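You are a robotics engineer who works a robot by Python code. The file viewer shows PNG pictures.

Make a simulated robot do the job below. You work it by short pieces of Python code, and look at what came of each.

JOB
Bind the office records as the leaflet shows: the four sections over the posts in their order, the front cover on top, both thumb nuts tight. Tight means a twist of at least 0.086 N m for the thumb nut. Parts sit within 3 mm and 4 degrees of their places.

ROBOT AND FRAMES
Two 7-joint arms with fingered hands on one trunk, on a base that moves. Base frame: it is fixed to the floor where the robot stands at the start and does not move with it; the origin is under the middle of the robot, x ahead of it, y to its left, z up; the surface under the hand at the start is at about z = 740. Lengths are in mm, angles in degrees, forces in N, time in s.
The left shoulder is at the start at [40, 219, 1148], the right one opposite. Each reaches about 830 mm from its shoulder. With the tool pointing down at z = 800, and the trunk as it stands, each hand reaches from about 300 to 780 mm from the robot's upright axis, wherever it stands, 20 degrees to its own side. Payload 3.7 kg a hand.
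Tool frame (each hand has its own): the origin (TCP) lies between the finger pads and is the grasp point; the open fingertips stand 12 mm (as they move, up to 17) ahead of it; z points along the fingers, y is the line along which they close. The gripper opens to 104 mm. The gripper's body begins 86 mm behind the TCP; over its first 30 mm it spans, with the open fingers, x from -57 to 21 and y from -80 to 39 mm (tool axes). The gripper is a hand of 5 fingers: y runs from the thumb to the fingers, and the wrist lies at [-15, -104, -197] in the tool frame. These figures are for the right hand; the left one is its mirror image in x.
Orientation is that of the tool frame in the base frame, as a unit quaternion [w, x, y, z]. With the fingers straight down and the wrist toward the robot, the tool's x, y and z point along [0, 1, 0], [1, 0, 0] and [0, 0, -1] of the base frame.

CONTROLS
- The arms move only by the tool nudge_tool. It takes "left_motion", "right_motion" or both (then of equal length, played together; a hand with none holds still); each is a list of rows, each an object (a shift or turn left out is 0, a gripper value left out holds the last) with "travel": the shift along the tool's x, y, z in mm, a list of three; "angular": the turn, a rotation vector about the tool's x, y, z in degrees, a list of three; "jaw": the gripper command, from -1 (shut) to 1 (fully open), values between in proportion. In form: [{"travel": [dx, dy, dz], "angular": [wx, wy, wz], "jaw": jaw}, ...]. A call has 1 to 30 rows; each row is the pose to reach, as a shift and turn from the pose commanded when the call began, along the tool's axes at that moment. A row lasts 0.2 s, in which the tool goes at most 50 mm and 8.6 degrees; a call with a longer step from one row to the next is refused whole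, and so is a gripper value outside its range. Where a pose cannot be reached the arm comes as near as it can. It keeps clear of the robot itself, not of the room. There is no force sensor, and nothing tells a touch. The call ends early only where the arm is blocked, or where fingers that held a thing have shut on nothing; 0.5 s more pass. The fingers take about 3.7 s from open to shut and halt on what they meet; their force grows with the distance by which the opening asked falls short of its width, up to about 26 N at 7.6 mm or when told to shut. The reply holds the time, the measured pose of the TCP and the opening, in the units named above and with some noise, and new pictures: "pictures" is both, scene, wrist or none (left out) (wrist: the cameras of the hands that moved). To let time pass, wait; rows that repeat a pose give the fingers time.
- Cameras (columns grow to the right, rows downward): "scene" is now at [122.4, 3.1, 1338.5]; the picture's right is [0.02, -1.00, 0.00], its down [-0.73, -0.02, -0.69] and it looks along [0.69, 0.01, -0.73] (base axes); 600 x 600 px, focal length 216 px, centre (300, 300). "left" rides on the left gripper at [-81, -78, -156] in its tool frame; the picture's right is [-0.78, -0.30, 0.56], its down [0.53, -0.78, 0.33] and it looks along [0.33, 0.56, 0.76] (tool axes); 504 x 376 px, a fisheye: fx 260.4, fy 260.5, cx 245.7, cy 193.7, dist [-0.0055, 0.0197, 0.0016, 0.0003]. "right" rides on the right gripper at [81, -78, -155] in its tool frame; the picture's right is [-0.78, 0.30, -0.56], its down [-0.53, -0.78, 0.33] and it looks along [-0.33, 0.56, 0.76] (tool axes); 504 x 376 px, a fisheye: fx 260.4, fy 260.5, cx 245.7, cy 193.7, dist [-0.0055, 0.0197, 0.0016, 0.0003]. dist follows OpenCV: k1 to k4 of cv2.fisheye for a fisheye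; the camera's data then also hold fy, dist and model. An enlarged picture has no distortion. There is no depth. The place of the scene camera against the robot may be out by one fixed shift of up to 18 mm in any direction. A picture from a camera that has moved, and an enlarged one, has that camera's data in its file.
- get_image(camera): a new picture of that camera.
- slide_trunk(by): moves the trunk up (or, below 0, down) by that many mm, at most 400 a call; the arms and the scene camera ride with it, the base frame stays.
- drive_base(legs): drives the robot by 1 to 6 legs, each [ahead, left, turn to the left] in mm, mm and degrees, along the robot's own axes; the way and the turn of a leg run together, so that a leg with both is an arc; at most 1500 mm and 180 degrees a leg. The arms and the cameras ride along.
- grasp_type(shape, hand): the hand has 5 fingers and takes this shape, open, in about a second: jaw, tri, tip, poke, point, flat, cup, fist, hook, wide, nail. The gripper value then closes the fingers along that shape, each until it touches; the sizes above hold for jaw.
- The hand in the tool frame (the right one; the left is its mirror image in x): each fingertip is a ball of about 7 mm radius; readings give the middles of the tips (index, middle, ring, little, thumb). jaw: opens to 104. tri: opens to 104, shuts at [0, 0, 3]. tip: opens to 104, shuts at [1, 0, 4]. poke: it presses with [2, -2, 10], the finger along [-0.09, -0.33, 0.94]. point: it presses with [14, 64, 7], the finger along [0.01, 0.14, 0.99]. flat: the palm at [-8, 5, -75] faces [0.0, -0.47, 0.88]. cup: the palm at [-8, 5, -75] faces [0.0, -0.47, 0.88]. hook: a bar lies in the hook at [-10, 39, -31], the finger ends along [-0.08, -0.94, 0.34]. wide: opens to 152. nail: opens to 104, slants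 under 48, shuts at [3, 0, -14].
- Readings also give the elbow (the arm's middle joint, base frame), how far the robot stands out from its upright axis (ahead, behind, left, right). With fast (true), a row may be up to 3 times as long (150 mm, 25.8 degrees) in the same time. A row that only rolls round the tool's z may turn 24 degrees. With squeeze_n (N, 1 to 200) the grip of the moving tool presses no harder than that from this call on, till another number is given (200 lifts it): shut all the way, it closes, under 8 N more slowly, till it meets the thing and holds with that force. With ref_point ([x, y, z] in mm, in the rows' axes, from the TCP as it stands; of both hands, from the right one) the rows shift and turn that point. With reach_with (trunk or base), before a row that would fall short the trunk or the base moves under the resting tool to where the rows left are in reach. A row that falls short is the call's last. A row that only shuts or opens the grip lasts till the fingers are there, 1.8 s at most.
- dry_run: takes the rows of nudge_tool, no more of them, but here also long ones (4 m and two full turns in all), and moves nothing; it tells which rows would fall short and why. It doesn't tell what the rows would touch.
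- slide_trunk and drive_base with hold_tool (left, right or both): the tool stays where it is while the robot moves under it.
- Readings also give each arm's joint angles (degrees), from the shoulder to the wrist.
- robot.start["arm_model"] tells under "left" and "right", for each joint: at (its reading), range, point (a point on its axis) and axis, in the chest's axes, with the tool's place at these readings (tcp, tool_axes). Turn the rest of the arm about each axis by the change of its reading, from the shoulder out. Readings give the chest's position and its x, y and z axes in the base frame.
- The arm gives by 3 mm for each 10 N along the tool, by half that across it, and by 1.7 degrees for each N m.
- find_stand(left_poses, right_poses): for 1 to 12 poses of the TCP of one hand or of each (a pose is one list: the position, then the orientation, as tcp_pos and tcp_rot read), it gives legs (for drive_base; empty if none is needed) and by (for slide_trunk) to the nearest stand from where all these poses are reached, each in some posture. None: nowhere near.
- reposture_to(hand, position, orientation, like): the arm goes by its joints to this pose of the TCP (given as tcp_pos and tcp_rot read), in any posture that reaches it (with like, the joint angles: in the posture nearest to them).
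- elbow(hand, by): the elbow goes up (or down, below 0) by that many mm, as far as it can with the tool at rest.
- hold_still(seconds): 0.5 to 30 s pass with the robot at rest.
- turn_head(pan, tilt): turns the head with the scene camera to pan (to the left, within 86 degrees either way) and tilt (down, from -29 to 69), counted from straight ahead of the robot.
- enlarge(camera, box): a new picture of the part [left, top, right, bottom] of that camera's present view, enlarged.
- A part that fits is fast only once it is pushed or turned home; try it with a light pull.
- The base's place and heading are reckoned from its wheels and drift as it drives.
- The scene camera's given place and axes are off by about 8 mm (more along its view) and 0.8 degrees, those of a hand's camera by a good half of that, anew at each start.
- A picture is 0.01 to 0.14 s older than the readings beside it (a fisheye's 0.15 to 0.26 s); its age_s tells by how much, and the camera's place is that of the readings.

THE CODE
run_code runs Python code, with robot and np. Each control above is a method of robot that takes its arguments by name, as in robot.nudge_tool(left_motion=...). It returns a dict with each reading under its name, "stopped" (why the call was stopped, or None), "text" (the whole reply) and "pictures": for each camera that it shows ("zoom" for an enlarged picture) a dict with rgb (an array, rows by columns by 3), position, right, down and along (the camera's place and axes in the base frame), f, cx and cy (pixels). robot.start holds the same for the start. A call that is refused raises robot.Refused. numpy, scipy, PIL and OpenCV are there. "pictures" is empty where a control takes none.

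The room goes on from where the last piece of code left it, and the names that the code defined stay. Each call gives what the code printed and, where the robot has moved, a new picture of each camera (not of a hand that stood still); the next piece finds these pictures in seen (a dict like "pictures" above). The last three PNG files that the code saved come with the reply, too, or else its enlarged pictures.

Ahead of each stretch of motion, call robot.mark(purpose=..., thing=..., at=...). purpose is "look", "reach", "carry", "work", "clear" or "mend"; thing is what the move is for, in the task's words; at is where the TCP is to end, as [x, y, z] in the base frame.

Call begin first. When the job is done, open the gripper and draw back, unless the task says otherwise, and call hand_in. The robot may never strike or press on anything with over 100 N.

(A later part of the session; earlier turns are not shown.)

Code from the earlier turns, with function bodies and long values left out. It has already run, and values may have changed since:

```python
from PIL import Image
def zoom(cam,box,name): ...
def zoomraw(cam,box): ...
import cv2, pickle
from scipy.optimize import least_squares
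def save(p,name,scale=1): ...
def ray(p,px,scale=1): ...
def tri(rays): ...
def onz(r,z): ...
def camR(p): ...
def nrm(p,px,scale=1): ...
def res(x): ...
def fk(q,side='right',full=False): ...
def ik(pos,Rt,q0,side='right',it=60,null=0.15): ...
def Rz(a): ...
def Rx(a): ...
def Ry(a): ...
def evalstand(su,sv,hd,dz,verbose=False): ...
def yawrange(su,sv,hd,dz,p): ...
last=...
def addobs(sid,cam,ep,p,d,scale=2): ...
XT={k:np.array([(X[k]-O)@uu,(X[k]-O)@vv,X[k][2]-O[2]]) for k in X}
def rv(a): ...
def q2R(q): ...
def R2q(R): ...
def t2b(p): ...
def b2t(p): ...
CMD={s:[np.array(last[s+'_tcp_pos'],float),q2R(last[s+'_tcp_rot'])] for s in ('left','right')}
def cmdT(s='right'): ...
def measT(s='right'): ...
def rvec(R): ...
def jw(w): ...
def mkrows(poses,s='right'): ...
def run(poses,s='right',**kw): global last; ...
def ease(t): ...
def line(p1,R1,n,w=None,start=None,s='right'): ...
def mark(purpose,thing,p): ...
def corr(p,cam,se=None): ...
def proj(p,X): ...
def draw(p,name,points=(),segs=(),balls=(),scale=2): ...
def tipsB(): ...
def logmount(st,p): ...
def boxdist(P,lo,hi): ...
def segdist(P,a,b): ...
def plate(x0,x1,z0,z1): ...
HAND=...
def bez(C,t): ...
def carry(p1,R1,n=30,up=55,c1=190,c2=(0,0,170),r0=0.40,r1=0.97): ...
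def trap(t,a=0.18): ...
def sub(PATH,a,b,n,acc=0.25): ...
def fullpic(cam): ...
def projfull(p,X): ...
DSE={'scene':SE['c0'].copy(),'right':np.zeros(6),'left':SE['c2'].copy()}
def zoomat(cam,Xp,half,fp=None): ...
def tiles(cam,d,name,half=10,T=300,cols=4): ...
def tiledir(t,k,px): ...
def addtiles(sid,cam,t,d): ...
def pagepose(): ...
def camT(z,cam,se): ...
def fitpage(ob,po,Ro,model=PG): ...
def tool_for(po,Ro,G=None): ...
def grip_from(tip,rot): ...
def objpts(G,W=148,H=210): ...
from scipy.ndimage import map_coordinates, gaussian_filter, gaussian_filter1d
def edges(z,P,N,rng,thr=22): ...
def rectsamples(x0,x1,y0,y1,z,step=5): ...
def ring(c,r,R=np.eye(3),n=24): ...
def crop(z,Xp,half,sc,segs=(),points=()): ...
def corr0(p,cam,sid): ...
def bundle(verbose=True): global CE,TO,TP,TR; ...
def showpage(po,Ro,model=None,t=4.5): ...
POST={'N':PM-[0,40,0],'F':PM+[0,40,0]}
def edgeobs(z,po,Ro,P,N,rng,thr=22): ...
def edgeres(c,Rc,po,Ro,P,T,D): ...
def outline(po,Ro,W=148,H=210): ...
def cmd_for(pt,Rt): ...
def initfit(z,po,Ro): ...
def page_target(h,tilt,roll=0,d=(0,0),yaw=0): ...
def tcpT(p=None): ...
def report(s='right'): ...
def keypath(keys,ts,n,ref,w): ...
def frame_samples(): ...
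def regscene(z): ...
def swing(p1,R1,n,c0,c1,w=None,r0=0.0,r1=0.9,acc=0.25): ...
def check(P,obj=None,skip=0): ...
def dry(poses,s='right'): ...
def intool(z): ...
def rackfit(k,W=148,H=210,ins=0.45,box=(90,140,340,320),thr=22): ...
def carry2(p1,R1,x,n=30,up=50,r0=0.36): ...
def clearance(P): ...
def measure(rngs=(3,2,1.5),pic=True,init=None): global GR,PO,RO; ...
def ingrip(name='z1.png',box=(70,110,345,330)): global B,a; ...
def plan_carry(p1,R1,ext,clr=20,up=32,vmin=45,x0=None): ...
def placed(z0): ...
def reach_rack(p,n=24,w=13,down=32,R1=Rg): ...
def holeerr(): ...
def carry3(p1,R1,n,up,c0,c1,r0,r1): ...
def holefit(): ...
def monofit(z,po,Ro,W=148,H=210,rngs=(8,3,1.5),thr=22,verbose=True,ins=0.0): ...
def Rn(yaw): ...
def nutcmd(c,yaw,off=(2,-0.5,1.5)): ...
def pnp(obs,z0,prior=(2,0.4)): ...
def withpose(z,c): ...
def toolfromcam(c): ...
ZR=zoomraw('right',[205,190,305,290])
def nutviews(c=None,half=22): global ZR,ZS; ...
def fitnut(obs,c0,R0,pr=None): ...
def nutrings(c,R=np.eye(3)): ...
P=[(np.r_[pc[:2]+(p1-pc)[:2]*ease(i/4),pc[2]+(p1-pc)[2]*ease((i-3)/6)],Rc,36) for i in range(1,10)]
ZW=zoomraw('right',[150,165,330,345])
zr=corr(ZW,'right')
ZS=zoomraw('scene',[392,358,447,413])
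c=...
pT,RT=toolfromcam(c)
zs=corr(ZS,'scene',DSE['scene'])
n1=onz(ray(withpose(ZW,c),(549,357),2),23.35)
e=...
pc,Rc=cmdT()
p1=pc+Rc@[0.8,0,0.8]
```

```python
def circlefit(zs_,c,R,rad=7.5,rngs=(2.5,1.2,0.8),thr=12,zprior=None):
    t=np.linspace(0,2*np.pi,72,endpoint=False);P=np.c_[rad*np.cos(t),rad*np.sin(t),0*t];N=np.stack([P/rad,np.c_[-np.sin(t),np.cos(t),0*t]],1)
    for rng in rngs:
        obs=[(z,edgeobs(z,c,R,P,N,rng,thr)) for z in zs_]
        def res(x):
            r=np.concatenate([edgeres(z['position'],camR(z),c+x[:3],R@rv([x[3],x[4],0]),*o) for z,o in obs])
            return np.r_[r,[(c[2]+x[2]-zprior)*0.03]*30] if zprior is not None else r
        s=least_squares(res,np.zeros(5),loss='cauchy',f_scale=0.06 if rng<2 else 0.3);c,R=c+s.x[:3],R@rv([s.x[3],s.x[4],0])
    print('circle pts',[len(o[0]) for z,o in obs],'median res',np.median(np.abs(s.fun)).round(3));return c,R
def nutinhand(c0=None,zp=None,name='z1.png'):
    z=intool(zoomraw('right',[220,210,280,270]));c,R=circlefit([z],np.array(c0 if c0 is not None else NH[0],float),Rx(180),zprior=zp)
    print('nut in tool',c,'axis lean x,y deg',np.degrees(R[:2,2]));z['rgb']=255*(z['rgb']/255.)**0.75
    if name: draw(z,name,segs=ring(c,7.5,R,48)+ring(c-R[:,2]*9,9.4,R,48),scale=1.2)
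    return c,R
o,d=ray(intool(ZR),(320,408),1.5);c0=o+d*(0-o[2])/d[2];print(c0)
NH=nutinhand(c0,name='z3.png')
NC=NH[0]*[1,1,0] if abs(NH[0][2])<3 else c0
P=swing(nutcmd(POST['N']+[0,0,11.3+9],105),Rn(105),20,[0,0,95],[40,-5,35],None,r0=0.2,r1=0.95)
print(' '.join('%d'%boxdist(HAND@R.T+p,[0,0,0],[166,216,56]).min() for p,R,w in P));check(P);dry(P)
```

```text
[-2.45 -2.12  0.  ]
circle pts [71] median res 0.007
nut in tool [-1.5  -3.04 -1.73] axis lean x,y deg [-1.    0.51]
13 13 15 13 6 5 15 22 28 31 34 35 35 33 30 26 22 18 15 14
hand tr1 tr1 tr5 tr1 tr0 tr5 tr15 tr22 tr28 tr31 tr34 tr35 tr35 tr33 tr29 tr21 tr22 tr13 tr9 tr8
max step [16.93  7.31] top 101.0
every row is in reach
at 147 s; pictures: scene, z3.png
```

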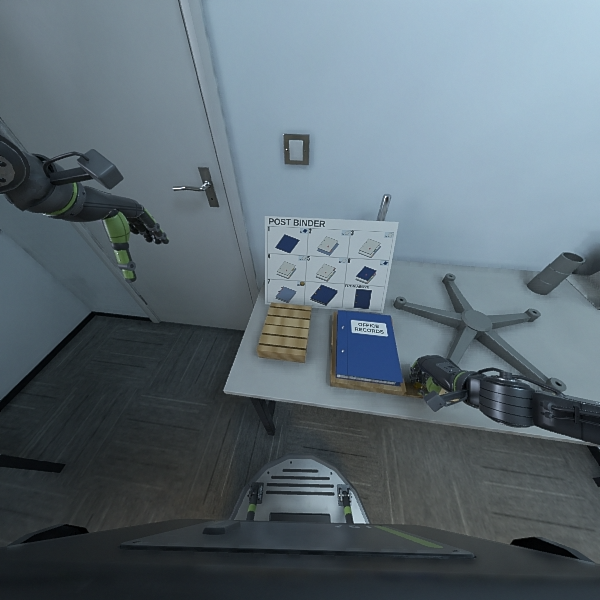

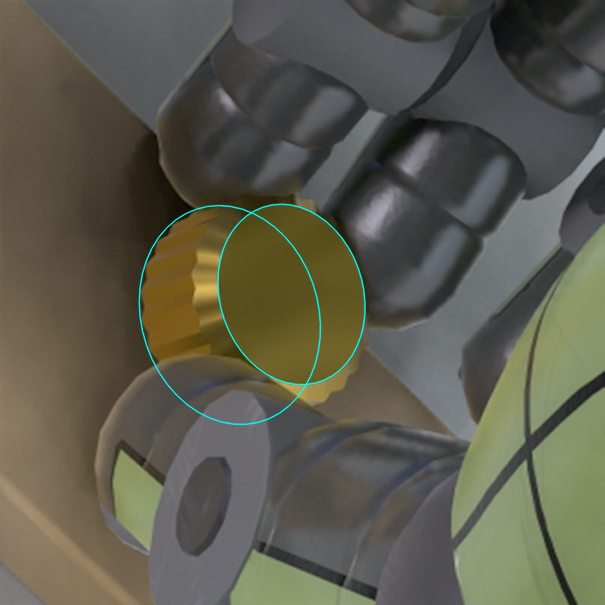

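```python
circlefit.__defaults__=(7.6,(2.5,1.2,0.8),12,None)
NH=nutinhand(name=None);NC=NH[0].copy()
P=carry3(nutcmd(POST['N']+[0,0,11.3+9],105),Rn(105),22,35,[0,0,70],[40,-5,30],0.25,0.95)
check(P)
if dry(P):
    mark('carry','thumb nut',POST['N']+[0,0,11]);run(P);print([l for l in last['text'].split('\n') if 'allow' in l])
    NH=nutinhand(name='z3.png')
    ZW=zoomraw('right',[170,180,310,320]);zr=corr(ZW,'right');draw(zr,'z1.png',points=[POST['N']],scale=1.5);
    ZS=corr(zoomat('scene',POST['N']+[0,0,10],20),'scene',DSE['scene']);draw(ZS,'z2.png',points=[POST['N']],scale=1.25);
```

```text
circle pts [71] median res 0.01
nut in tool [-2.58 -2.02  0.26] axis lean x,y deg [-1.    0.54]
hand tr1 tr1 tr6 tr6 tr6 tr6 tr18 tr27 tr32 tr36 tr38 tr39 tr38 tr37 tr35 tr32 tr25 tr19 tr20 tr12 tr9 tr8
max step [16.36  7.12] top 105.0
every row is in reach
t 152.7 stopped None | tcp [14.16 65.8  82.39] err [1.62 0.22 2.12] rot err [0.11 0.04 0.07] w 9.7
 tips [[6.2, 8.8, 4.7], [-11.1, 7.7, 4.2], [-27.6, 2.6, 1.5], [-43.0, 3.8, -11.8], [0.0, -17.1, 2.2]] 
 q [84.0, 46.0, -105.1, 99.9, 115.6, -47.8, -60.4]
["right joints allow a turn about the tool's z of: [20.0, -140.0]"]
circle pts [69] median res 0.019
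nut in tool [-3.27 -2.59  0.57] axis lean x,y deg [ 1.06 -1.06]
at 153 s; pictures: scene, right, z3.png, z1.png, z2.png
```

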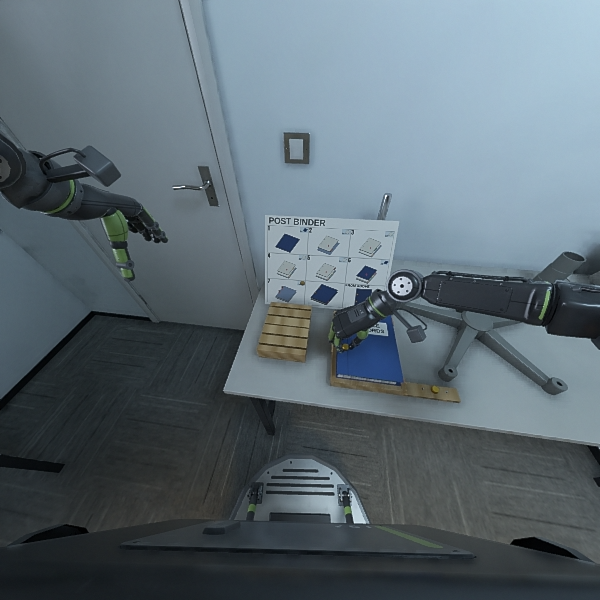

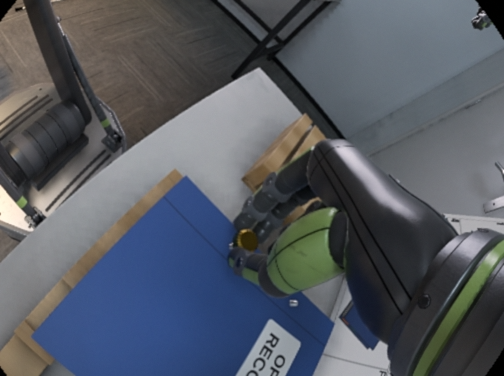

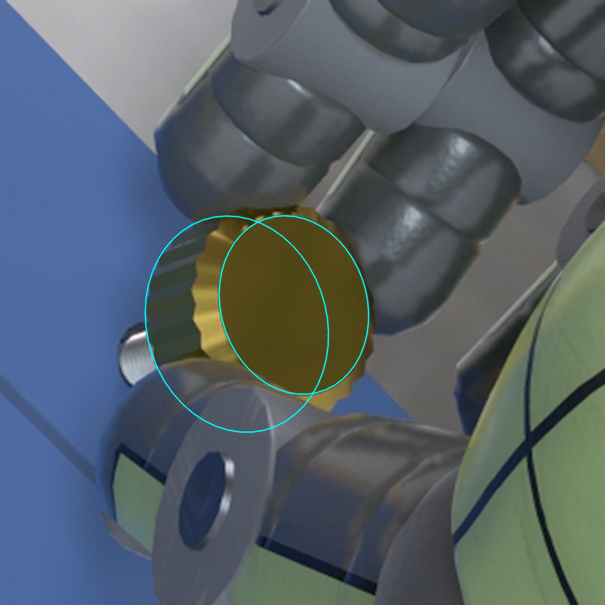

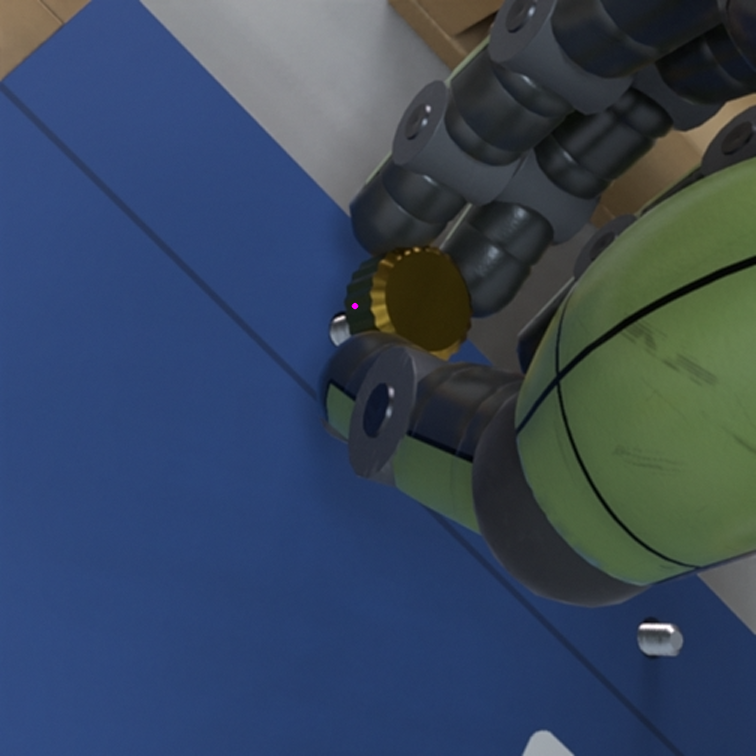

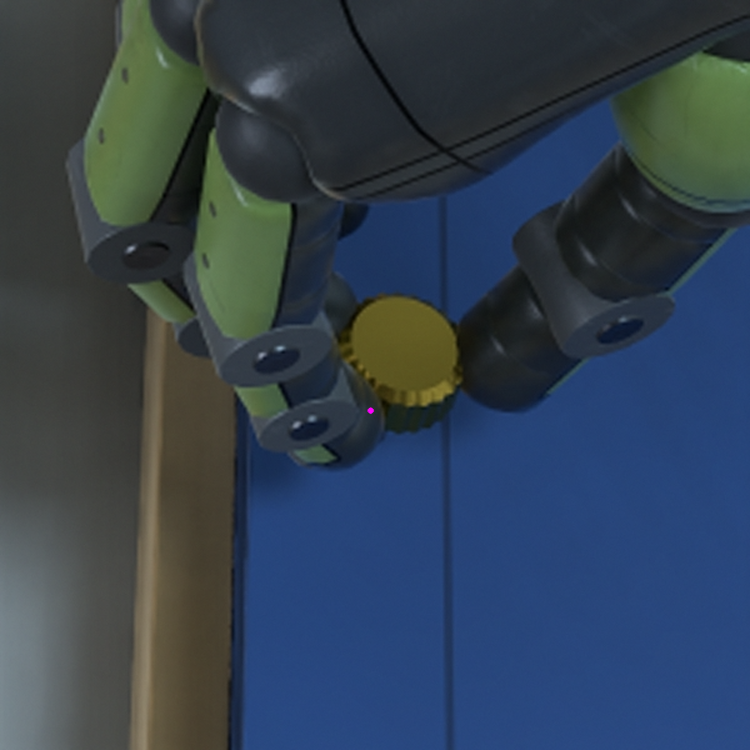

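```python
def turnrows(c,y0,y1,n,w=None,dz=0,acc=0.15,nc=None,R_off=None):
    nc=NC if nc is None else nc;out=[]
    for i in range(1,n+1):
        f=trap(i/n,acc);R=Rn(y0+(y1-y0)*f)@(np.eye(3) if R_off is None else R_off);out.append((np.array(c)+[0,0,dz*f]-R@nc,R,w))
    return out
def mkrows(poses,s='right'):
    p0,R0=cmdT(s);rows=[];prev=np.zeros(3)
    for p,R,w in poses:
        v=rvec(R0.T@R);n=np.linalg.norm(v)
        if n>1 and np.linalg.norm(v*(1-360/n)-prev)<np.linalg.norm(v-prev): v=v*(1-360/n)
        prev=v;r={'travel':[float(a) for a in R0.T@(np.array(p)-p0)],'angular':[float(a) for a in v]}
        if w is not None:r['jaw']=jw(w)
        rows.append(r)
    return rows
pc,Rc=cmdT();cc=pc+Rc@NC-[0,0,12]
r=robot.dry_run(right_motion=mkrows(turnrows(cc,105,-70,25,acc=0.01)));print(r['text'])
r=robot.dry_run(right_motion=mkrows(turnrows(cc,105,280,25,acc=0.01)));print(r['text'])
print(last['text'])
```

```text
every row is in reach
right fingertips at the last pose, as now bent (base frame): [[691.0, 51.0, 807.0], [674.0, 55.0, 807.0], [658.0, 63.0, 810.0], [643.0, 64.0, 823.0], [689.0, 77.0, 808.0]]
right hand would fall short: row 22, 23, 24, 25 (row 22: joint 7 at its end (1 is at the shoulder); short by 1.0 mm and 8.0 degrees; another posture of the arm reaches the last pose; with reach_with the robot looks for a place from which the rows are in reach)
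right fingertips at the last pose, as now bent (base frame): [[689.0, 50.0, 807.0], [673.0, 56.0, 807.0], [659.0, 68.0, 810.0], [644.0, 71.0, 823.0], [692.0, 76.0, 808.0]]
time: 152.7
left_tcp_pos: [871.3, 429.6, 1088.3]
left_tcp_rot: [0.0, 0.832, 0.555, -0.001]
left_grip_width: 103.6
left_shape: jaw
left_fingertips: [[-6.7, 57.9, 3.3], [11.2, 59.3, 3.5], [27.7, 59.6, -0.4], [43.1, 57.3, -20.1], [-0.1, -58.9, 2.0]]
left_joint angles: [71.5, 61.5, -36.7, 118.4, 70.1, -101.8, 43.2]
left_elbow: [715.1, 708.8, 1109.4]
right_tcp_pos: [682.9, 65.8, 823.4]
right_tcp_rot: [0.001, 0.123, 0.992, 0.0]
right_grip_width: 9.7
right_shape: jaw
right_fingertips: [[6.2, 8.8, 4.7], [-11.1, 7.7, 4.2], [-27.6, 2.6, 1.5], [-43.0, 3.8, -11.8], [0.0, -17.1, 2.2]]
right_joint angles: [84.0, 46.0, -105.1, 99.9, 115.6, -47.8, -60.4]
right_elbow: [427.5, -172.6, 1117.4]
right joints allow a turn about the tool's z of: [20.0, -140.0]
trunk travel left (down, up): [-385.0, 86.0]
robot x, y, heading: [341.3, 332.1, -22.4]
stands out: [527.0, 355.0, 571.0, 506.0]
chest position: [343.3, 330.5, 1144.7]
chest axes: [[0.9235, -0.3837, -0.0019], [0.3837, 0.9235, -0.0005], [0.0019, -0.0002, 1.0]]
head pan, tilt: [1.3, 46.6]
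at 153 s; pictures: scene
```

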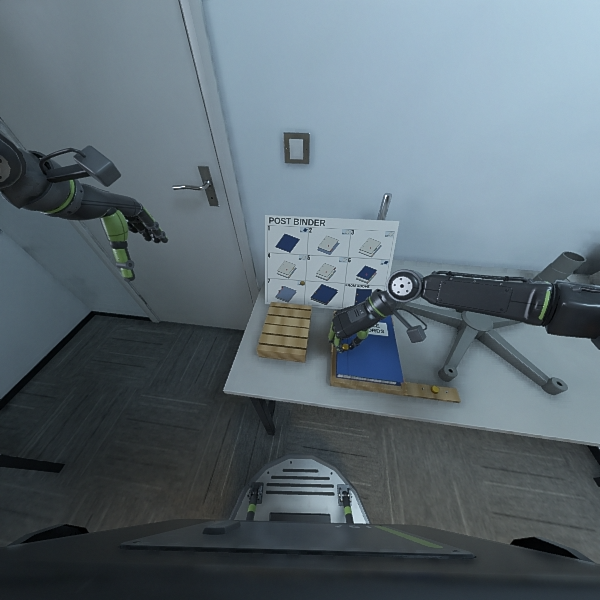

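```python
COV=[np.array([-1.1,0.4,55.6]),Rz(-0.13)]
def handpose(verbose=True):
    "tool pose in the table frame from the cover's edges in the hand camera"
    zl=[zoomraw('right',b) for b in ([100,150,300,350],[200,176,400,376],[20,200,196,376],[60,20,260,220],[200,20,400,220])]
    z0=corr(zl[0],'right');c0,R0=z0['position'],camR(z0);x=np.zeros(6)
    P,N,I=rectsamples(0.1,165.9,0.1,215.9,0,3);cl=COV[1].T@(c0-COV[0]);P[((cl-P)*N[:,0]).sum(1)>0,2]=-0.7
    fp=fullpic('right');mask=np.zeros((376,504),'uint8');cv2.fillPoly(mask,[np.array([(222,262),(230,215),(245,185),(275,150),(320,132),(360,142),(440,200),(504,225),(504,376),(370,376),(335,300),(270,308),(228,292)])],1)
    for rng in (6,3,1.5):
        c=(c0+x[:3],R0@rv(x[3:]));px=np.round(projfull(withpose(fp,c),P@COV[1].T+COV[0])).astype(int)
        ok=(px[:,0]>0)&(px[:,0]<504)&(px[:,1]>0)&(px[:,1]<376);ok[ok]=mask[px[ok,1],px[ok,0]]==0
        ob=[edgeobs(withpose(z,c),COV[0],COV[1],P[ok],N[ok],rng,25) for z in zl];o=[np.concatenate([b[j] for b in ob]) for j in range(3)]
        s=least_squares(lambda x:np.r_[edgeres(c0+x[:3],R0@rv(x[3:]),COV[0],COV[1],*o),np.repeat(x[3:]*0.15,20),x[:3]*0.02],x,loss='cauchy',f_scale=0.15 if rng<4 else 1);x=s.x
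    c=(c0+x[:3],R0@rv(x[3:]));pT,RT=toolfromcam(c)
    if verbose: print('cover edges',len(o[0]),np.median(np.abs(s.fun)).round(2),'cam corr',x,'| tcp',pT,'- cmd',pT-cmdT()[0],rvec(RT@cmdT()[1].T))
    return c,pT,RT
def scenezoom(Xp):
    z=regscene(corr(zoomraw('scene',[320,298,420,398]),'scene',DSE['scene']));zz=corr(zoomat('scene',Xp,20),'scene',DSE['scene']);zz['cx']+=z['shift'][0]*zz['f'];zz['cy']+=z['shift'][1]*zz['f'];return zz
def nutmeasure(k,pic=True):
    global NH,NW,HP
    HP=c,pT,RT=handpose();NH=nutinhand(name=None);cw=pT+RT@NH[0];Rw=RT@NH[1]
    print('hand cam: nut top - post top',cw-POST[k],'lean',np.degrees(Rw[:2,2]),'base',cw-Rw[:,2]*11-POST[k])
    zs=scenezoom(cw)
    try:
        c2,R2=circlefit([zs],cw,Rw,rngs=(2.5,1.5,1.2),zprior=cw[2]);c2=onz((zs['position'],c2-zs['position']),cw[2]);print('scene:    nut top - post top',c2-POST[k],'lean',np.degrees(R2[:2,2]))
    except Exception as e: c2=cw;print('scene fit failed')
    NW=(cw,Rw,c2)
    if pic:
        o='F' if k=='N' else 'N';fp=withpose(fullpic('right'),c);zr=withpose(zoomraw('right',[215,205,285,275]),c)
        ims=[crop(zr,cw-[0,0,6],160,1.25,ring(cw,7.6,Rw)+ring(POST[k]-[0,0,5.6],2.5)),crop(zs,cw-[0,0,4],100,2,ring(cw,7.6,Rw))]
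        q=projfull(fp,POST[o])[0]
        if 25<q[0]<480 and 25<q[1]<350: ims.append(crop(withpose(zoomat('right',POST[o],20,fp),c),POST[o],100,2,ring(POST[o],1.7)+ring(POST[o]-[0,0,5.6],2.5)))
        Image.fromarray(np.hstack(ims)).save('z1.png')
nutmeasure('N')
```

```text
cover edges 203 0.02 cam corr [-2.42 -2.78  0.24 -0.07 -0.11 -0.07] | tcp [13.8  63.71 81.66] - cmd [ 1.26 -1.86  1.39] [ 0.   -0.21  0.08]
circle pts [69] median res 0.024
nut in tool [-3.25 -2.61  0.53] axis lean x,y deg [ 0.97 -1.07]
hand cam: nut top - post top [-0.35 -0.56 19.94] lean [ 1.08 -0.66] base [-0.55 -0.43  8.94]
frame shift px [ 0.23 -0.68] spread [14.11  4.55]
circle pts [72] median res 0.018
scene:    nut top - post top [ 1.77 -0.79 19.94] lean [ 0.67 -0.03]
at 153 s; pictures: z1.png
```

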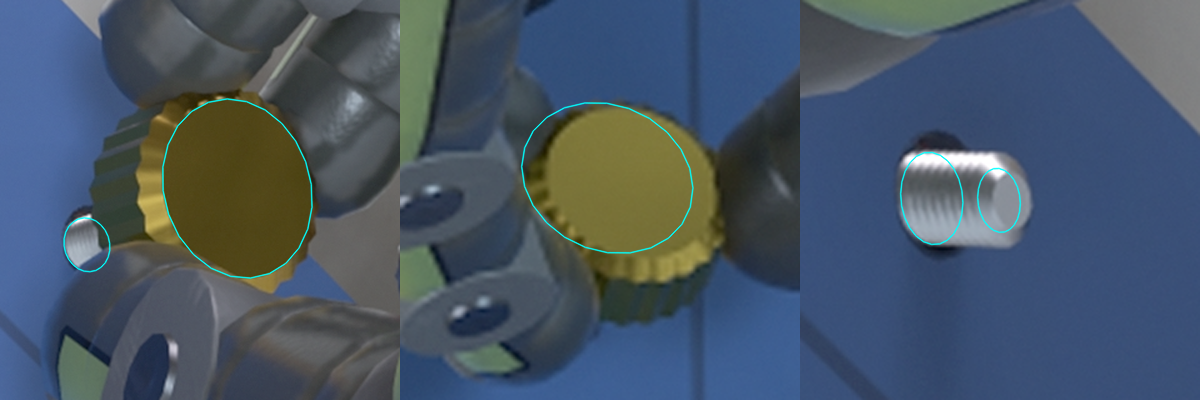

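```python
circlefit.__defaults__=(7.5,(2.5,1.2,0.8),12,None)
def nutmeasure(k,pic=True):
    global NH,NW,HP
    HP=c,pT,RT=handpose();NH=nutinhand(name=None);cw=pT+RT@NH[0];Rw=RT@NH[1]
    print('hand cam: nut top - post top',cw-POST[k],'lean',np.degrees(Rw[:2,2]))
    zs=scenezoom(cw)
    try:
        c2,R2=circlefit([zs],cw,Rw,rngs=(2.5,1.5,1.2),zprior=cw[2]);x,e=tri([(q,(a-q)/np.linalg.norm(a-q)) for q,a in((zs['position'],c2),(c[0],cw))]);print('stereo:   nut top - post top',x-POST[k],'gap',round(2*e[0],2),'lean',np.degrees(R2[:2,2]))
        if e[0]<0.7 and np.linalg.norm(x-cw)<2.5: cw=(2*x+cw)/3
    except Exception as e: print('scene fit failed')
    NW=(cw,Rw);print('=> base - post top',cw-Rw[:,2]*11-POST[k])
    if pic:
        o='F' if k=='N' else 'N';zr=withpose(zoomraw('right',[215,205,285,275]),c)
        ims=[crop(zr,cw-[0,0,6],160,1.25,ring(cw,7.5,Rw)+ring(POST[k]-[0,0,5.6],2.5)),crop(zs,cw-[0,0,4],100,2,ring(cw,7.5,Rw))]
        Image.fromarray(np.hstack(ims)).save('z1.png')
nutmeasure('N',False)
pc,Rc=cmdT();b=NW[0]-NW[1][:,2]*11
run(line(pc+(POST['N']+[0,0,1.5]-b),Rc,5));nutmeasure('N')
```

```text
cover edges 203 0.02 cam corr [-2.4  -2.78  0.23 -0.07 -0.11 -0.07] | tcp [13.8  63.71 81.67] - cmd [ 1.27 -1.86  1.4 ] [ 0.   -0.21  0.09]
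circle pts [69] median res 0.02
nut in tool [-2.18 -3.61 -1.44] axis lean x,y deg [ 1.01 -1.11]
hand cam: nut top - post top [ 0.89 -1.33 21.91] lean [ 1.13 -0.69]
frame shift px [ 0.24 -0.67] spread [13.78  4.49]
circle pts [71] median res 0.017
stereo:   nut top - post top [ 1.32 -1.85 22.29] gap 0.71 lean [ 0.6  -1.32]
=> base - post top [ 0.96 -1.54 11.17]
t 154.0 stopped None | tcp [13.82 66.41 72.39] err [ 2.24 -0.71  1.79] rot err [ 0.    0.   -0.04] w 9.7
 tips [[6.2, 8.8, 4.7], [-11.1, 7.7, 4.2], [-27.6, 2.6, 1.5], [-43.0, 3.8, -11.8], [0.0, -17.1, 2.2]] 
 q [82.6, 45.3, -105.0, 98.7, 115.4, -47.3, -61.3]
cover edges 197 0.01 cam corr [-1.51 -2.77  0.78 -0.07 -0.09 -0.06] | tcp [14.17 65.49 72.06] - cmd [ 2.59 -1.62  1.45] [-0.02 -0.1   0.15]
circle pts [69] median res 0.019
nut in tool [-2.15 -3.63 -1.48] axis lean x,y deg [ 0.95 -1.09]
hand cam: nut top - post top [ 1.28  0.44 12.34] lean [ 1.2  -0.61]
frame shift px [ 0.35 -0.69] spread [4.84 5.14]
circle pts [72] median res 0.013
stereo:   nut top - post top [ 0.78  0.52 11.25] gap 0.65 lean [ 1.46 -1.31]
=> base - post top [0.71 0.61 0.62]
at 154 s; pictures: scene, right, z1.png
```

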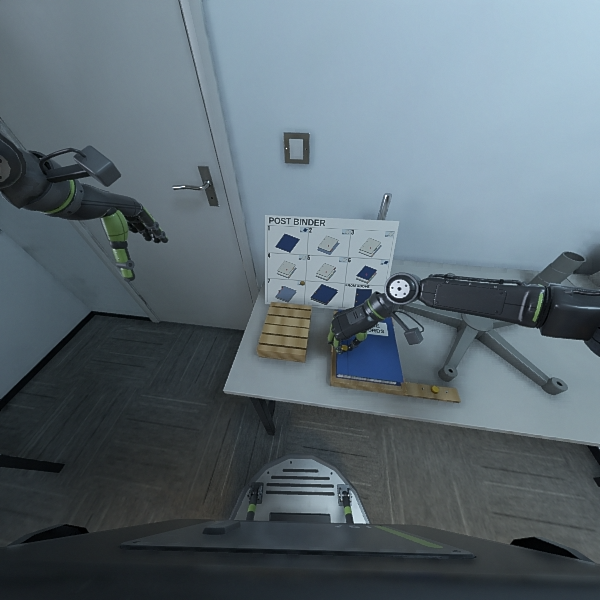

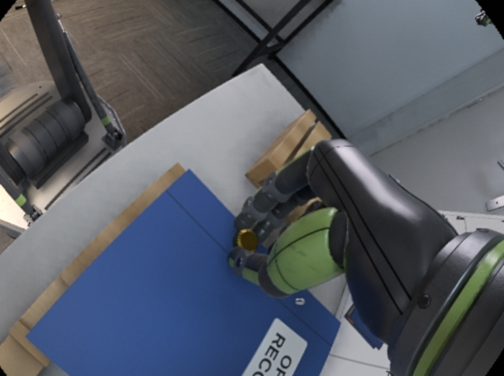

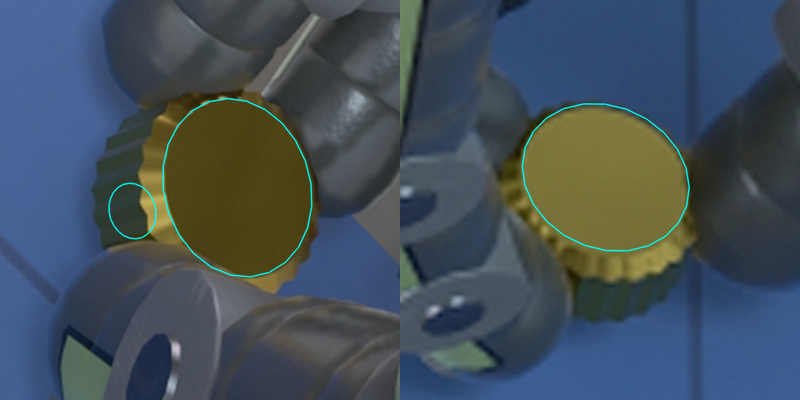

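```python
pc,Rc=cmdT()
run([(pc+[-0.7,-0.5,-0.6],Rc,None),(pc+[-0.9,-0.6,-2.2],Rc,None),(pc+[-0.9,-0.6,-3.8],Rc,None)]);nutmeasure('N')
```

```text
t 154.9 stopped None | tcp [11.74 66.85 68.49] err [1.06 0.33 1.69] rot err [0.11 0.04 0.07] w 9.8
 tips [[6.2, 8.8, 4.7], [-11.1, 7.7, 4.2], [-27.6, 2.6, 1.5], [-43.0, 3.8, -11.8], [0.0, -17.1, 2.2]] 
 q [82.2, 45.2, -105.0, 98.4, 115.2, -47.0, -61.5]
cover edges 190 0.02 cam corr [-2.7  -2.63  0.98 -0.12 -0.15  0.01] | tcp [12.85 65.08 68.45] - cmd [ 2.17 -1.43  1.65] [-0.01 -0.11  0.1 ]
circle pts [70] median res 0.019
nut in tool [-2.34 -3.48 -1.56] axis lean x,y deg [ 0.19 -0.16]
hand cam: nut top - post top [-0.23  0.16  8.81] lean [ 0.09 -0.13]
frame shift px [ 0.21 -0.67] spread [2.71 4.46]
circle pts [71] median res 0.021
stereo:   nut top - post top [-0.13 -0.06  8.79] gap 0.43 lean [-0.34 -0.81]
=> base - post top [-0.18  0.04 -2.2 ]
at 155 s; pictures: scene, right, z1.png
```

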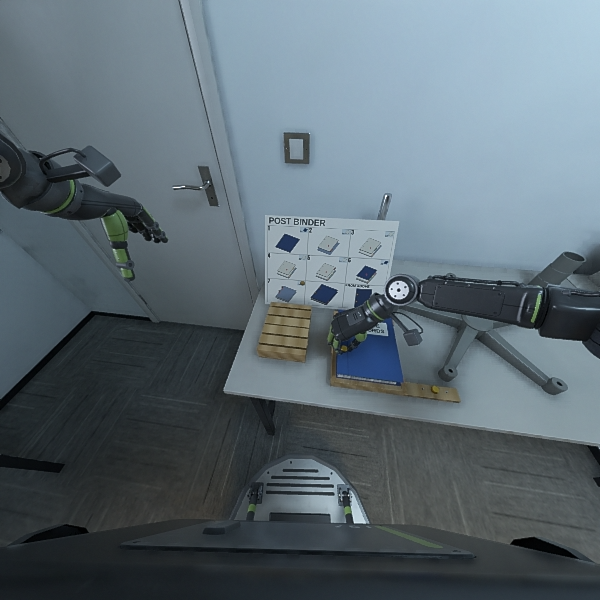

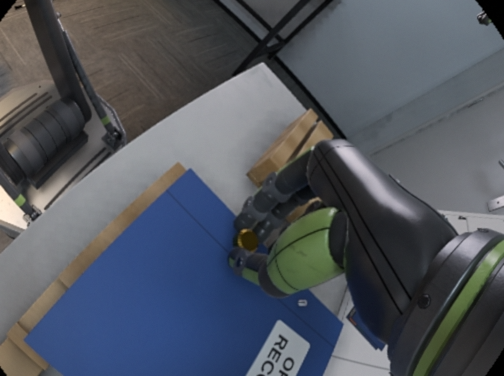

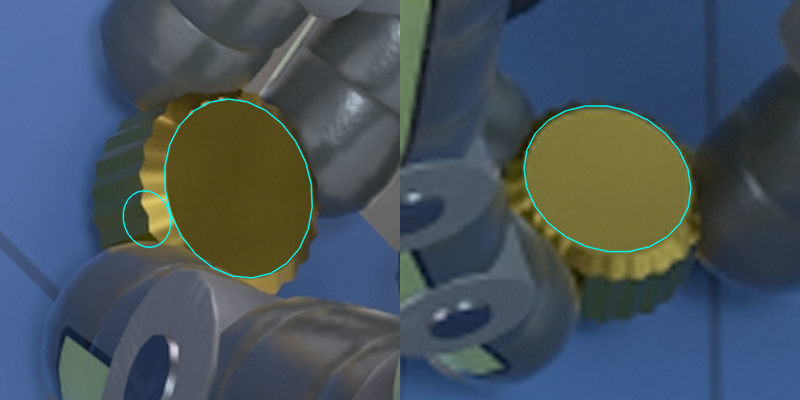

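```python
def knurl(c=None):
    "brightness round the nut's bevel, against the angle in the table frame"
    cw,Rw=NW;z=withpose(zoomraw('right',[220,210,280,270]),HP[0]);cc=HP[1]+HP[2]@NH[0]
    t=np.radians(np.arange(0,360,0.5));out=[]
    for h,r in [(0.3+i*.1,7.8+i*.11) for i in range(14)]+[(1.8+i*.3,9.3) for i in range(20)]:
        px=proj(z,cc+np.c_[r*np.cos(t),r*np.sin(t),-h+0*t])-.5;out.append(np.stack([map_coordinates(z['rgb'][...,j].astype(float),[px[:,1],px[:,0]],order=1) for j in range(3)],1))
    return np.array(out)
NC=NH[0].copy();pc,Rc=cmdT();CC=pc+Rc@NC;YAW=105
mark('work','thumb nut',POST['N']+[0,0,6])
P=turnrows(CC,105,15,13,dz=-0.8);run(P);CC=CC+[0,0,-0.8];YAW=15
nutmeasure('N')
```

```text
t 157.8 stopped None | tcp [11.19 72.96 66.99] err [0.91 0.53 0.99] rot err [0.15 0.06 0.08] w 6.4
 tips [[6.2, 7.4, 3.8], [-11.0, 7.1, 4.0], [-28.1, 1.0, 0.9], [-42.5, 2.4, -11.8], [0.4, -17.9, 4.2]] 
 q [71.6, 43.9, -99.6, 123.7, 28.5, -72.4, 84.2]
cover edges 120 0.04 cam corr [ 1.9  -0.9  -3.52  0.26 -0.27 -1.79] | tcp [12.95 72.14 64.27] - cmd [ 2.67 -0.29 -1.73] [-0.27 -0.99  1.67]
circle pts [69] median res 0.008
nut in tool [-1.98 -4.46 -2.82] axis lean x,y deg [ 0.12 -0.01]
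hand cam: nut top - post top [0.24 0.36 5.95] lean [-1.1   0.21]
frame shift px [ 0.16 -0.76] spread [1.27 7.48]
circle pts [41] median res 0.021
stereo:   nut top - post top [0.67 1.38 4.94] gap 0.63 lean [-4.7   7.67]
=> base - post top [ 0.74  1.   -5.72]
at 158 s; pictures: scene, right, z1.png
```

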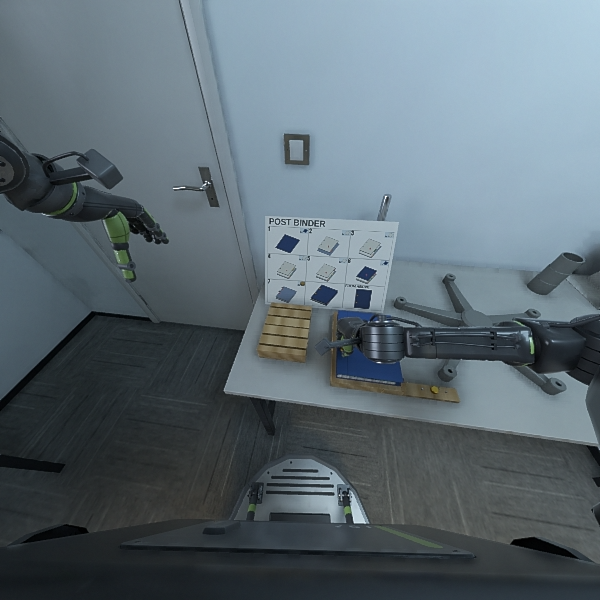

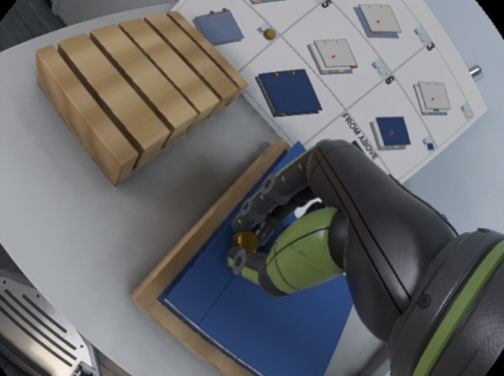

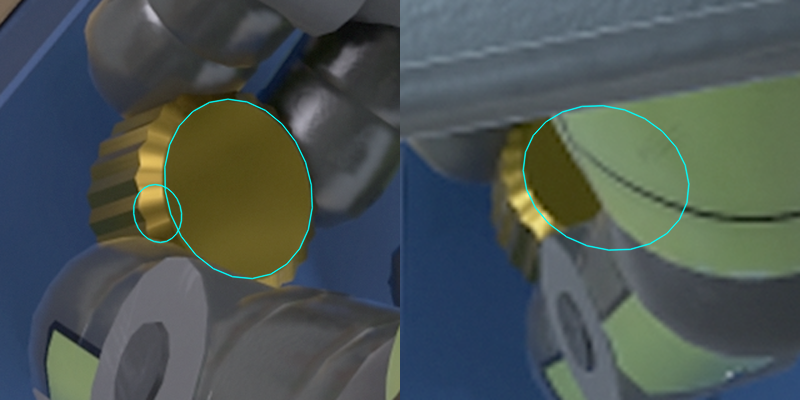

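```python
def roll(y1,n,w=None,ref=None,acc=0.15,pre=(),post=(),**kw):
    "turn about the nut's axis; pre and post: grip-only rows before and after"
    global last,YAW
    ref=NC if ref is None else ref;pc,Rc=cmdT();d=YAW-y1
    rows=[{'jaw':jw(x)} for x in pre]+[dict({'angular':[0,0,float(d*trap(i/n,acc))]},**({} if w is None else {'jaw':jw(w)})) for i in range(1,n+1)]+[{'angular':[0,0,float(d)],'jaw':jw(x)} for x in post]
    last=robot.nudge_tool(right_motion=rows,ref_point=[float(a) for a in ref],**kw)
    R1=Rc@Rz(d);CMD['right']=[t2b(pc+Rc@ref-R1@ref),TR@R1];YAW=y1;report()
    if last['stopped'] or np.linalg.norm(rvec(measT()[1]@cmdT()[1].T))>4: print(last['text']);raise RuntimeError('stopped')
try: roll(-65,9,ref=np.array([-2.2,-3.9,0]),acc=0.2)
except robot.Refused as e: print('refused',e)
NH=nutinhand();handpose()
save(zoomat('scene',POST['N']+[0,0,8],20),'z2.png')
```

```text
t 159.9 stopped None | tcp [18.44 72.89 67.79] err [2.43 0.02 1.79] rot err [ 0.31 -0.36 -0.03] w 7.2
 tips [[6.5, 7.0, 3.7], [-11.0, 7.1, 4.0], [-28.1, 1.0, 0.9], [-42.5, 2.4, -11.8], [1.2, -17.8, 2.9]] 
 q [72.5, 20.2, -96.4, 103.0, 55.2, -116.0, 154.2]
circle pts [72] median res 0.012
nut in tool [-2.23 -4.23 -2.92] axis lean x,y deg [0.31 0.21]
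cover edges 229 0.03 cam corr [  0.31 -10.12  -0.15   2.35  -1.53  -3.49] | tcp [18.24 72.2  66.87] - cmd [ 2.22 -0.67  0.87] [ 0.24 -0.17  4.54]
at 160 s; pictures: scene, right, z1.png, z2.png
```

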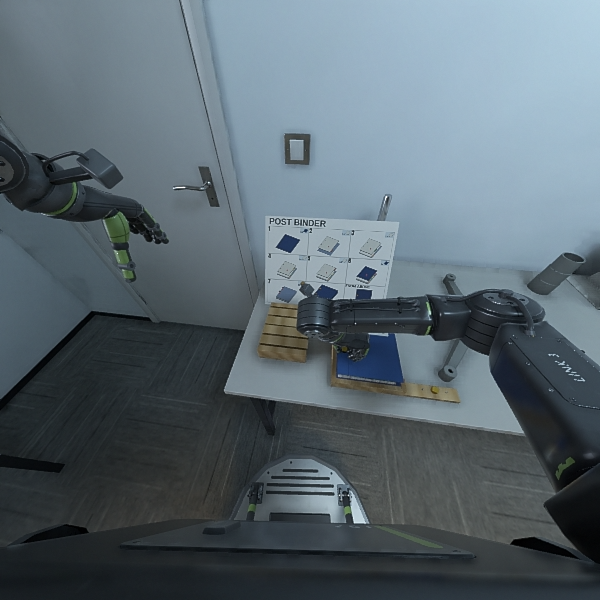

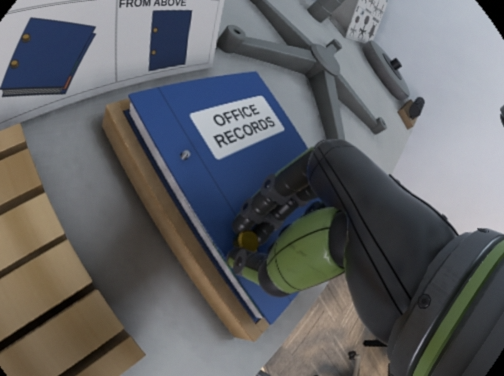

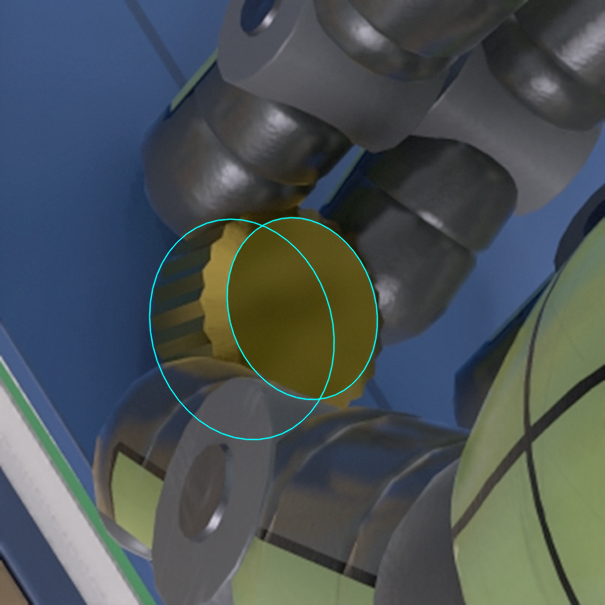

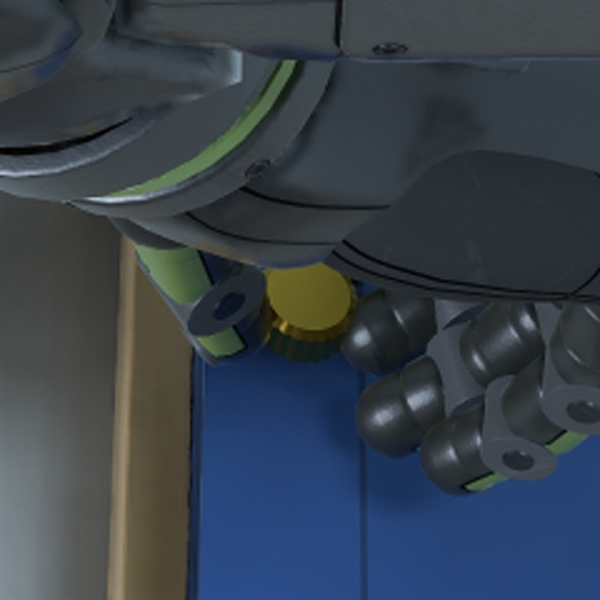

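```python
def nutheight(k,h0=8,name='z2.png'):
    zs=scenezoom(POST[k]+[0,0,h0]);c,R=circlefit([zs],POST[k]+[0,0,h0],np.eye(3),rngs=(2.5,1.5,1.2),zprior=POST[k][2]+h0)
    t=np.linspace(0,2*np.pi,72,endpoint=False);P=np.c_[7.5*np.cos(t),7.5*np.sin(t),0*t];N=np.stack([P/7.5,np.c_[-np.sin(t),np.cos(t),0*t]],1)
    o=edgeobs(zs,c,R,P,N,1.2,12);s=least_squares(lambda x:edgeres(zs['position'],camR(zs),POST[k]+[x[0],0,x[1]],np.eye(3),*o),[0,h0],loss='cauchy',f_scale=0.3);s=least_squares(lambda x:edgeres(zs['position'],camR(zs),POST[k]+[x[0],0,x[1]],np.eye(3),*o),s.x,loss='cauchy',f_scale=0.05)
    print('nut top above post top %.2f (u off %.2f, res %.3f)'%(s.x[1],s.x[0],np.median(np.abs(s.fun))))
    if name: Image.fromarray(crop(zs,POST[k]+[0,0,4],120,2,ring(POST[k]+[s.x[0],0,s.x[1]],7.5))).save(name)
    return s.x[1]
nutheight('N')
zs=regscene(corr(zoomraw('scene',[320,298,420,398]),'scene',DSE['scene']));draw(zs,'z1.png',segs=outline(COV[0],COV[1],166,216),scale=1.2);
```

```text
frame shift px [-0.06 -0.31] spread [16.71 11.99]
circle pts [65] median res 0.026
nut top above post top 9.33 (u off 0.09, res 0.040)
frame shift px [-0.05 -0.38] spread [16.65 12.05]
at 160 s; pictures: z2.png, z1.png
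```

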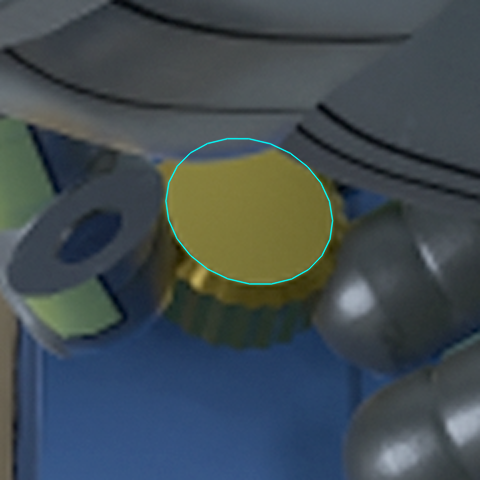

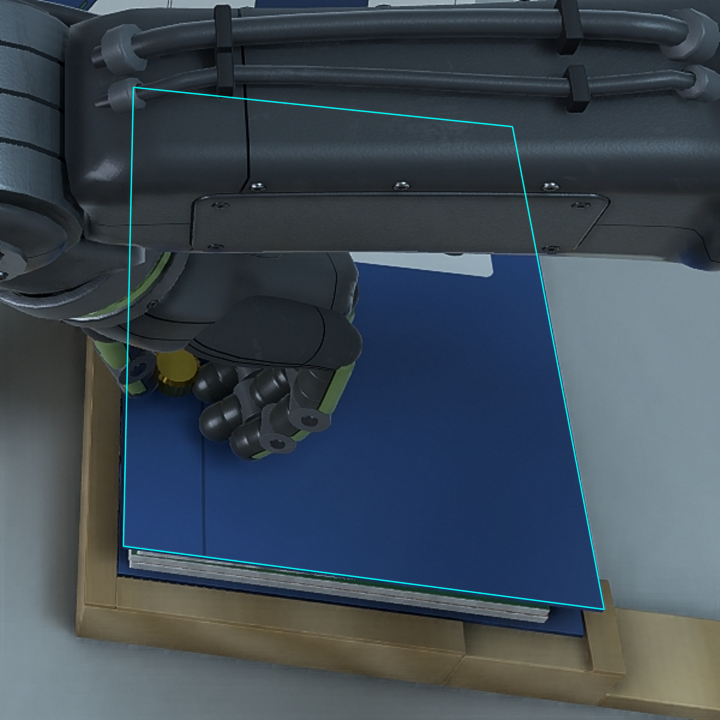

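```python
def roll(y1,n,ref=None,acc=0.15,pre=(),post=(),shift=(0,0,0),test=False,**kw):
    "turn about the nut's axis; pre and post: grip rows before and after; shift goes with the last of pre"
    global last,YAW
    ref=np.array(NC if ref is None else ref,float);pc,Rc=cmdT();d=YAW-y1;sh=[float(a) for a in shift]
    rows=[{'jaw':jw(x)} for x in pre]+[{'travel':sh,'angular':[0,0,float(d*trap(i/n,acc))]} for i in range(1,n+1)]+[{'travel':sh,'angular':[0,0,float(d)],'jaw':jw(x)} for x in post]
    if test: t=robot.dry_run(right_motion=rows,ref_point=[float(a) for a in ref])['text'];print(t.split('\n')[0]);return t.startswith('every row')
    last=robot.nudge_tool(right_motion=rows,ref_point=[float(a) for a in ref],**kw)
    R1=Rc@Rz(d);CMD['right']=[t2b(pc+Rc@(ref+sh)-R1@ref),TR@R1];YAW=y1;report()
    if last['stopped'] or np.linalg.norm(rvec(measT()[1]@cmdT()[1].T))>4: print(last['text']);raise RuntimeError('stopped')
NC=np.array([-2.2,-3.2,0])
if roll(215,19,pre=[33],shift=(0,-0.7,-1.5),acc=0.2,test=True):
    roll(215,19,pre=[33],shift=(0,-0.7,-1.5),acc=0.2)
    NH=nutinhand([-2.2,-3.2,-1]);nutheight('N')
```

```text
every row is in reach
t 166.0 stopped None | tcp [18.79 68.38 69.19] err [1.74 0.52 1.69] rot err [-0.09  0.14 -0.04] w 32.6
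 tips [[5.7, 23.7, 4.3], [-10.8, 24.7, 3.3], [-27.1, 24.1, 0.4], [-42.5, 26.5, -12.1], [0.0, -24.8, 3.7]] 
 q [87.6, 14.4, -113.8, 75.0, 113.0, -98.0, -151.0]
circle pts [71] median res 0.007
nut in tool [-2.43 -4.98 -1.25] axis lean x,y deg [-0.23 -0.51]
frame shift px [0.18 1.83] spread [18.95  8.32]
circle pts [31] median res 0.003
nut top above post top 10.00 (u off 1.13, res 0.627)
at 166 s; pictures: scene, right, z1.png, z2.png
```

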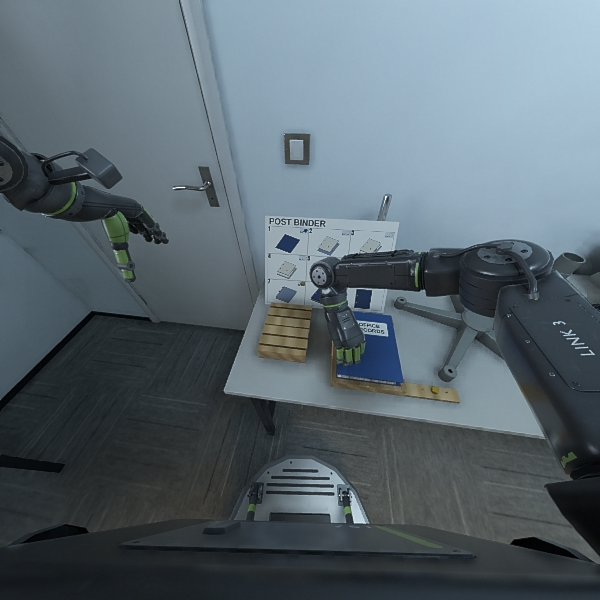

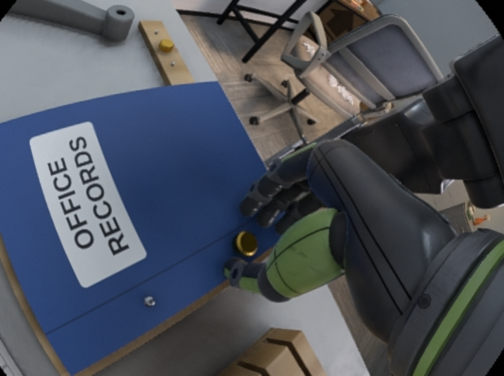

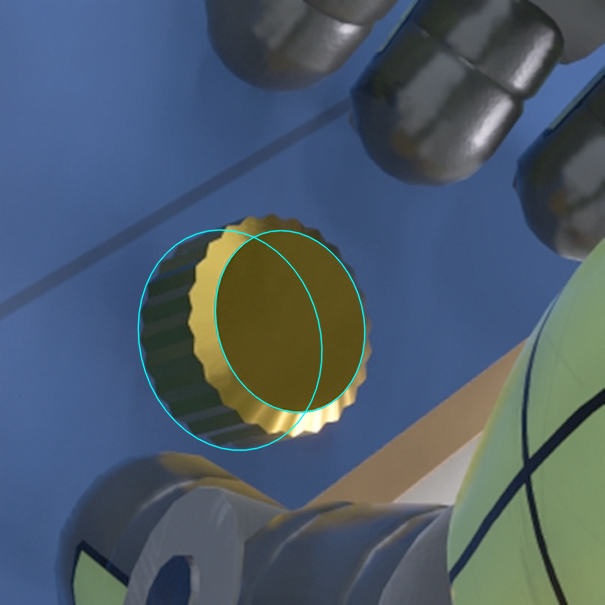

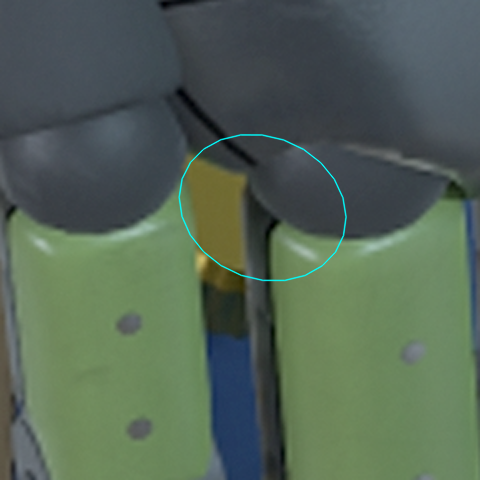

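```python
def nuth(k,name=None):
    global NH
    c,pT,RT=handpose();NH=nutinhand([-2.3,-4,-1],name=name);cw=pT+RT@NH[0];print('hand cam: nut top - post top',cw-POST[k])
    o=c[0];d=cw-o;s=(POST[k]-o)[:2]@d[:2]/(d[:2]@d[:2]);print('  on the axis: height %.2f'%((o+d*s)[2]-POST[k][2]))
nuth('N')
if roll(-62,26,pre=[0],shift=(0,-0.8,0),acc=0.12,test=True):
    roll(-62,26,pre=[0],shift=(0,-0.8,0),acc=0.12,squeeze_n=9)
    nuth('N','z1.png');nutheight('N')
```

```text
cover edges 225 0.02 cam corr [ 2.52 -5.33  0.48 -0.4  -0.04  0.24] | tcp [20.53 65.41 68.34] - cmd [ 3.49 -2.46  0.83] [ 0.04  0.17 -0.33]
circle pts [70] median res 0.009
nut in tool [-2.5  -4.93 -1.14] axis lean x,y deg [-0.24 -0.58]
hand cam: nut top - post top [-0.15 -0.05  8.28]
  on the axis: height 8.39
every row is in reach
t 173.4 stopped None | tcp [16.77 74.24 68.19] err [2.03 0.92 0.69] rot err [ 0.22 -0.4  -0.17] w 3.8
 tips [[5.8, 5.1, 5.5], [-11.7, 9.3, 3.9], [-28.3, 0.5, -0.9], [-43.1, 2.0, -12.6], [-1.2, -16.9, 4.1]] 
 q [79.1, 19.5, -104.3, 103.9, 60.2, -109.8, 155.9]
cover edges 229 0.04 cam corr [ 1.13 -2.01  0.09  0.36 -0.48 -0.82] | tcp [17.36 74.51 67.36] - cmd [ 2.62  1.18 -0.15] [ 0.12 -0.15  0.74]
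circle pts [72] median res 0.113
nut in tool [-15.01   5.49  17.75] axis lean x,y deg [ 6.9  -6.09]
hand cam: nut top - post top [ 13.61  -4.06 -11.59]
  on the axis: height 7.28
frame shift px [-0.12  1.43] spread [15.62  6.96]
circle pts [72] median res 0.041
nut top above post top 8.46 (u off 0.53, res 0.081)
at 173 s; pictures: scene, right, z1.png, z2.png
```

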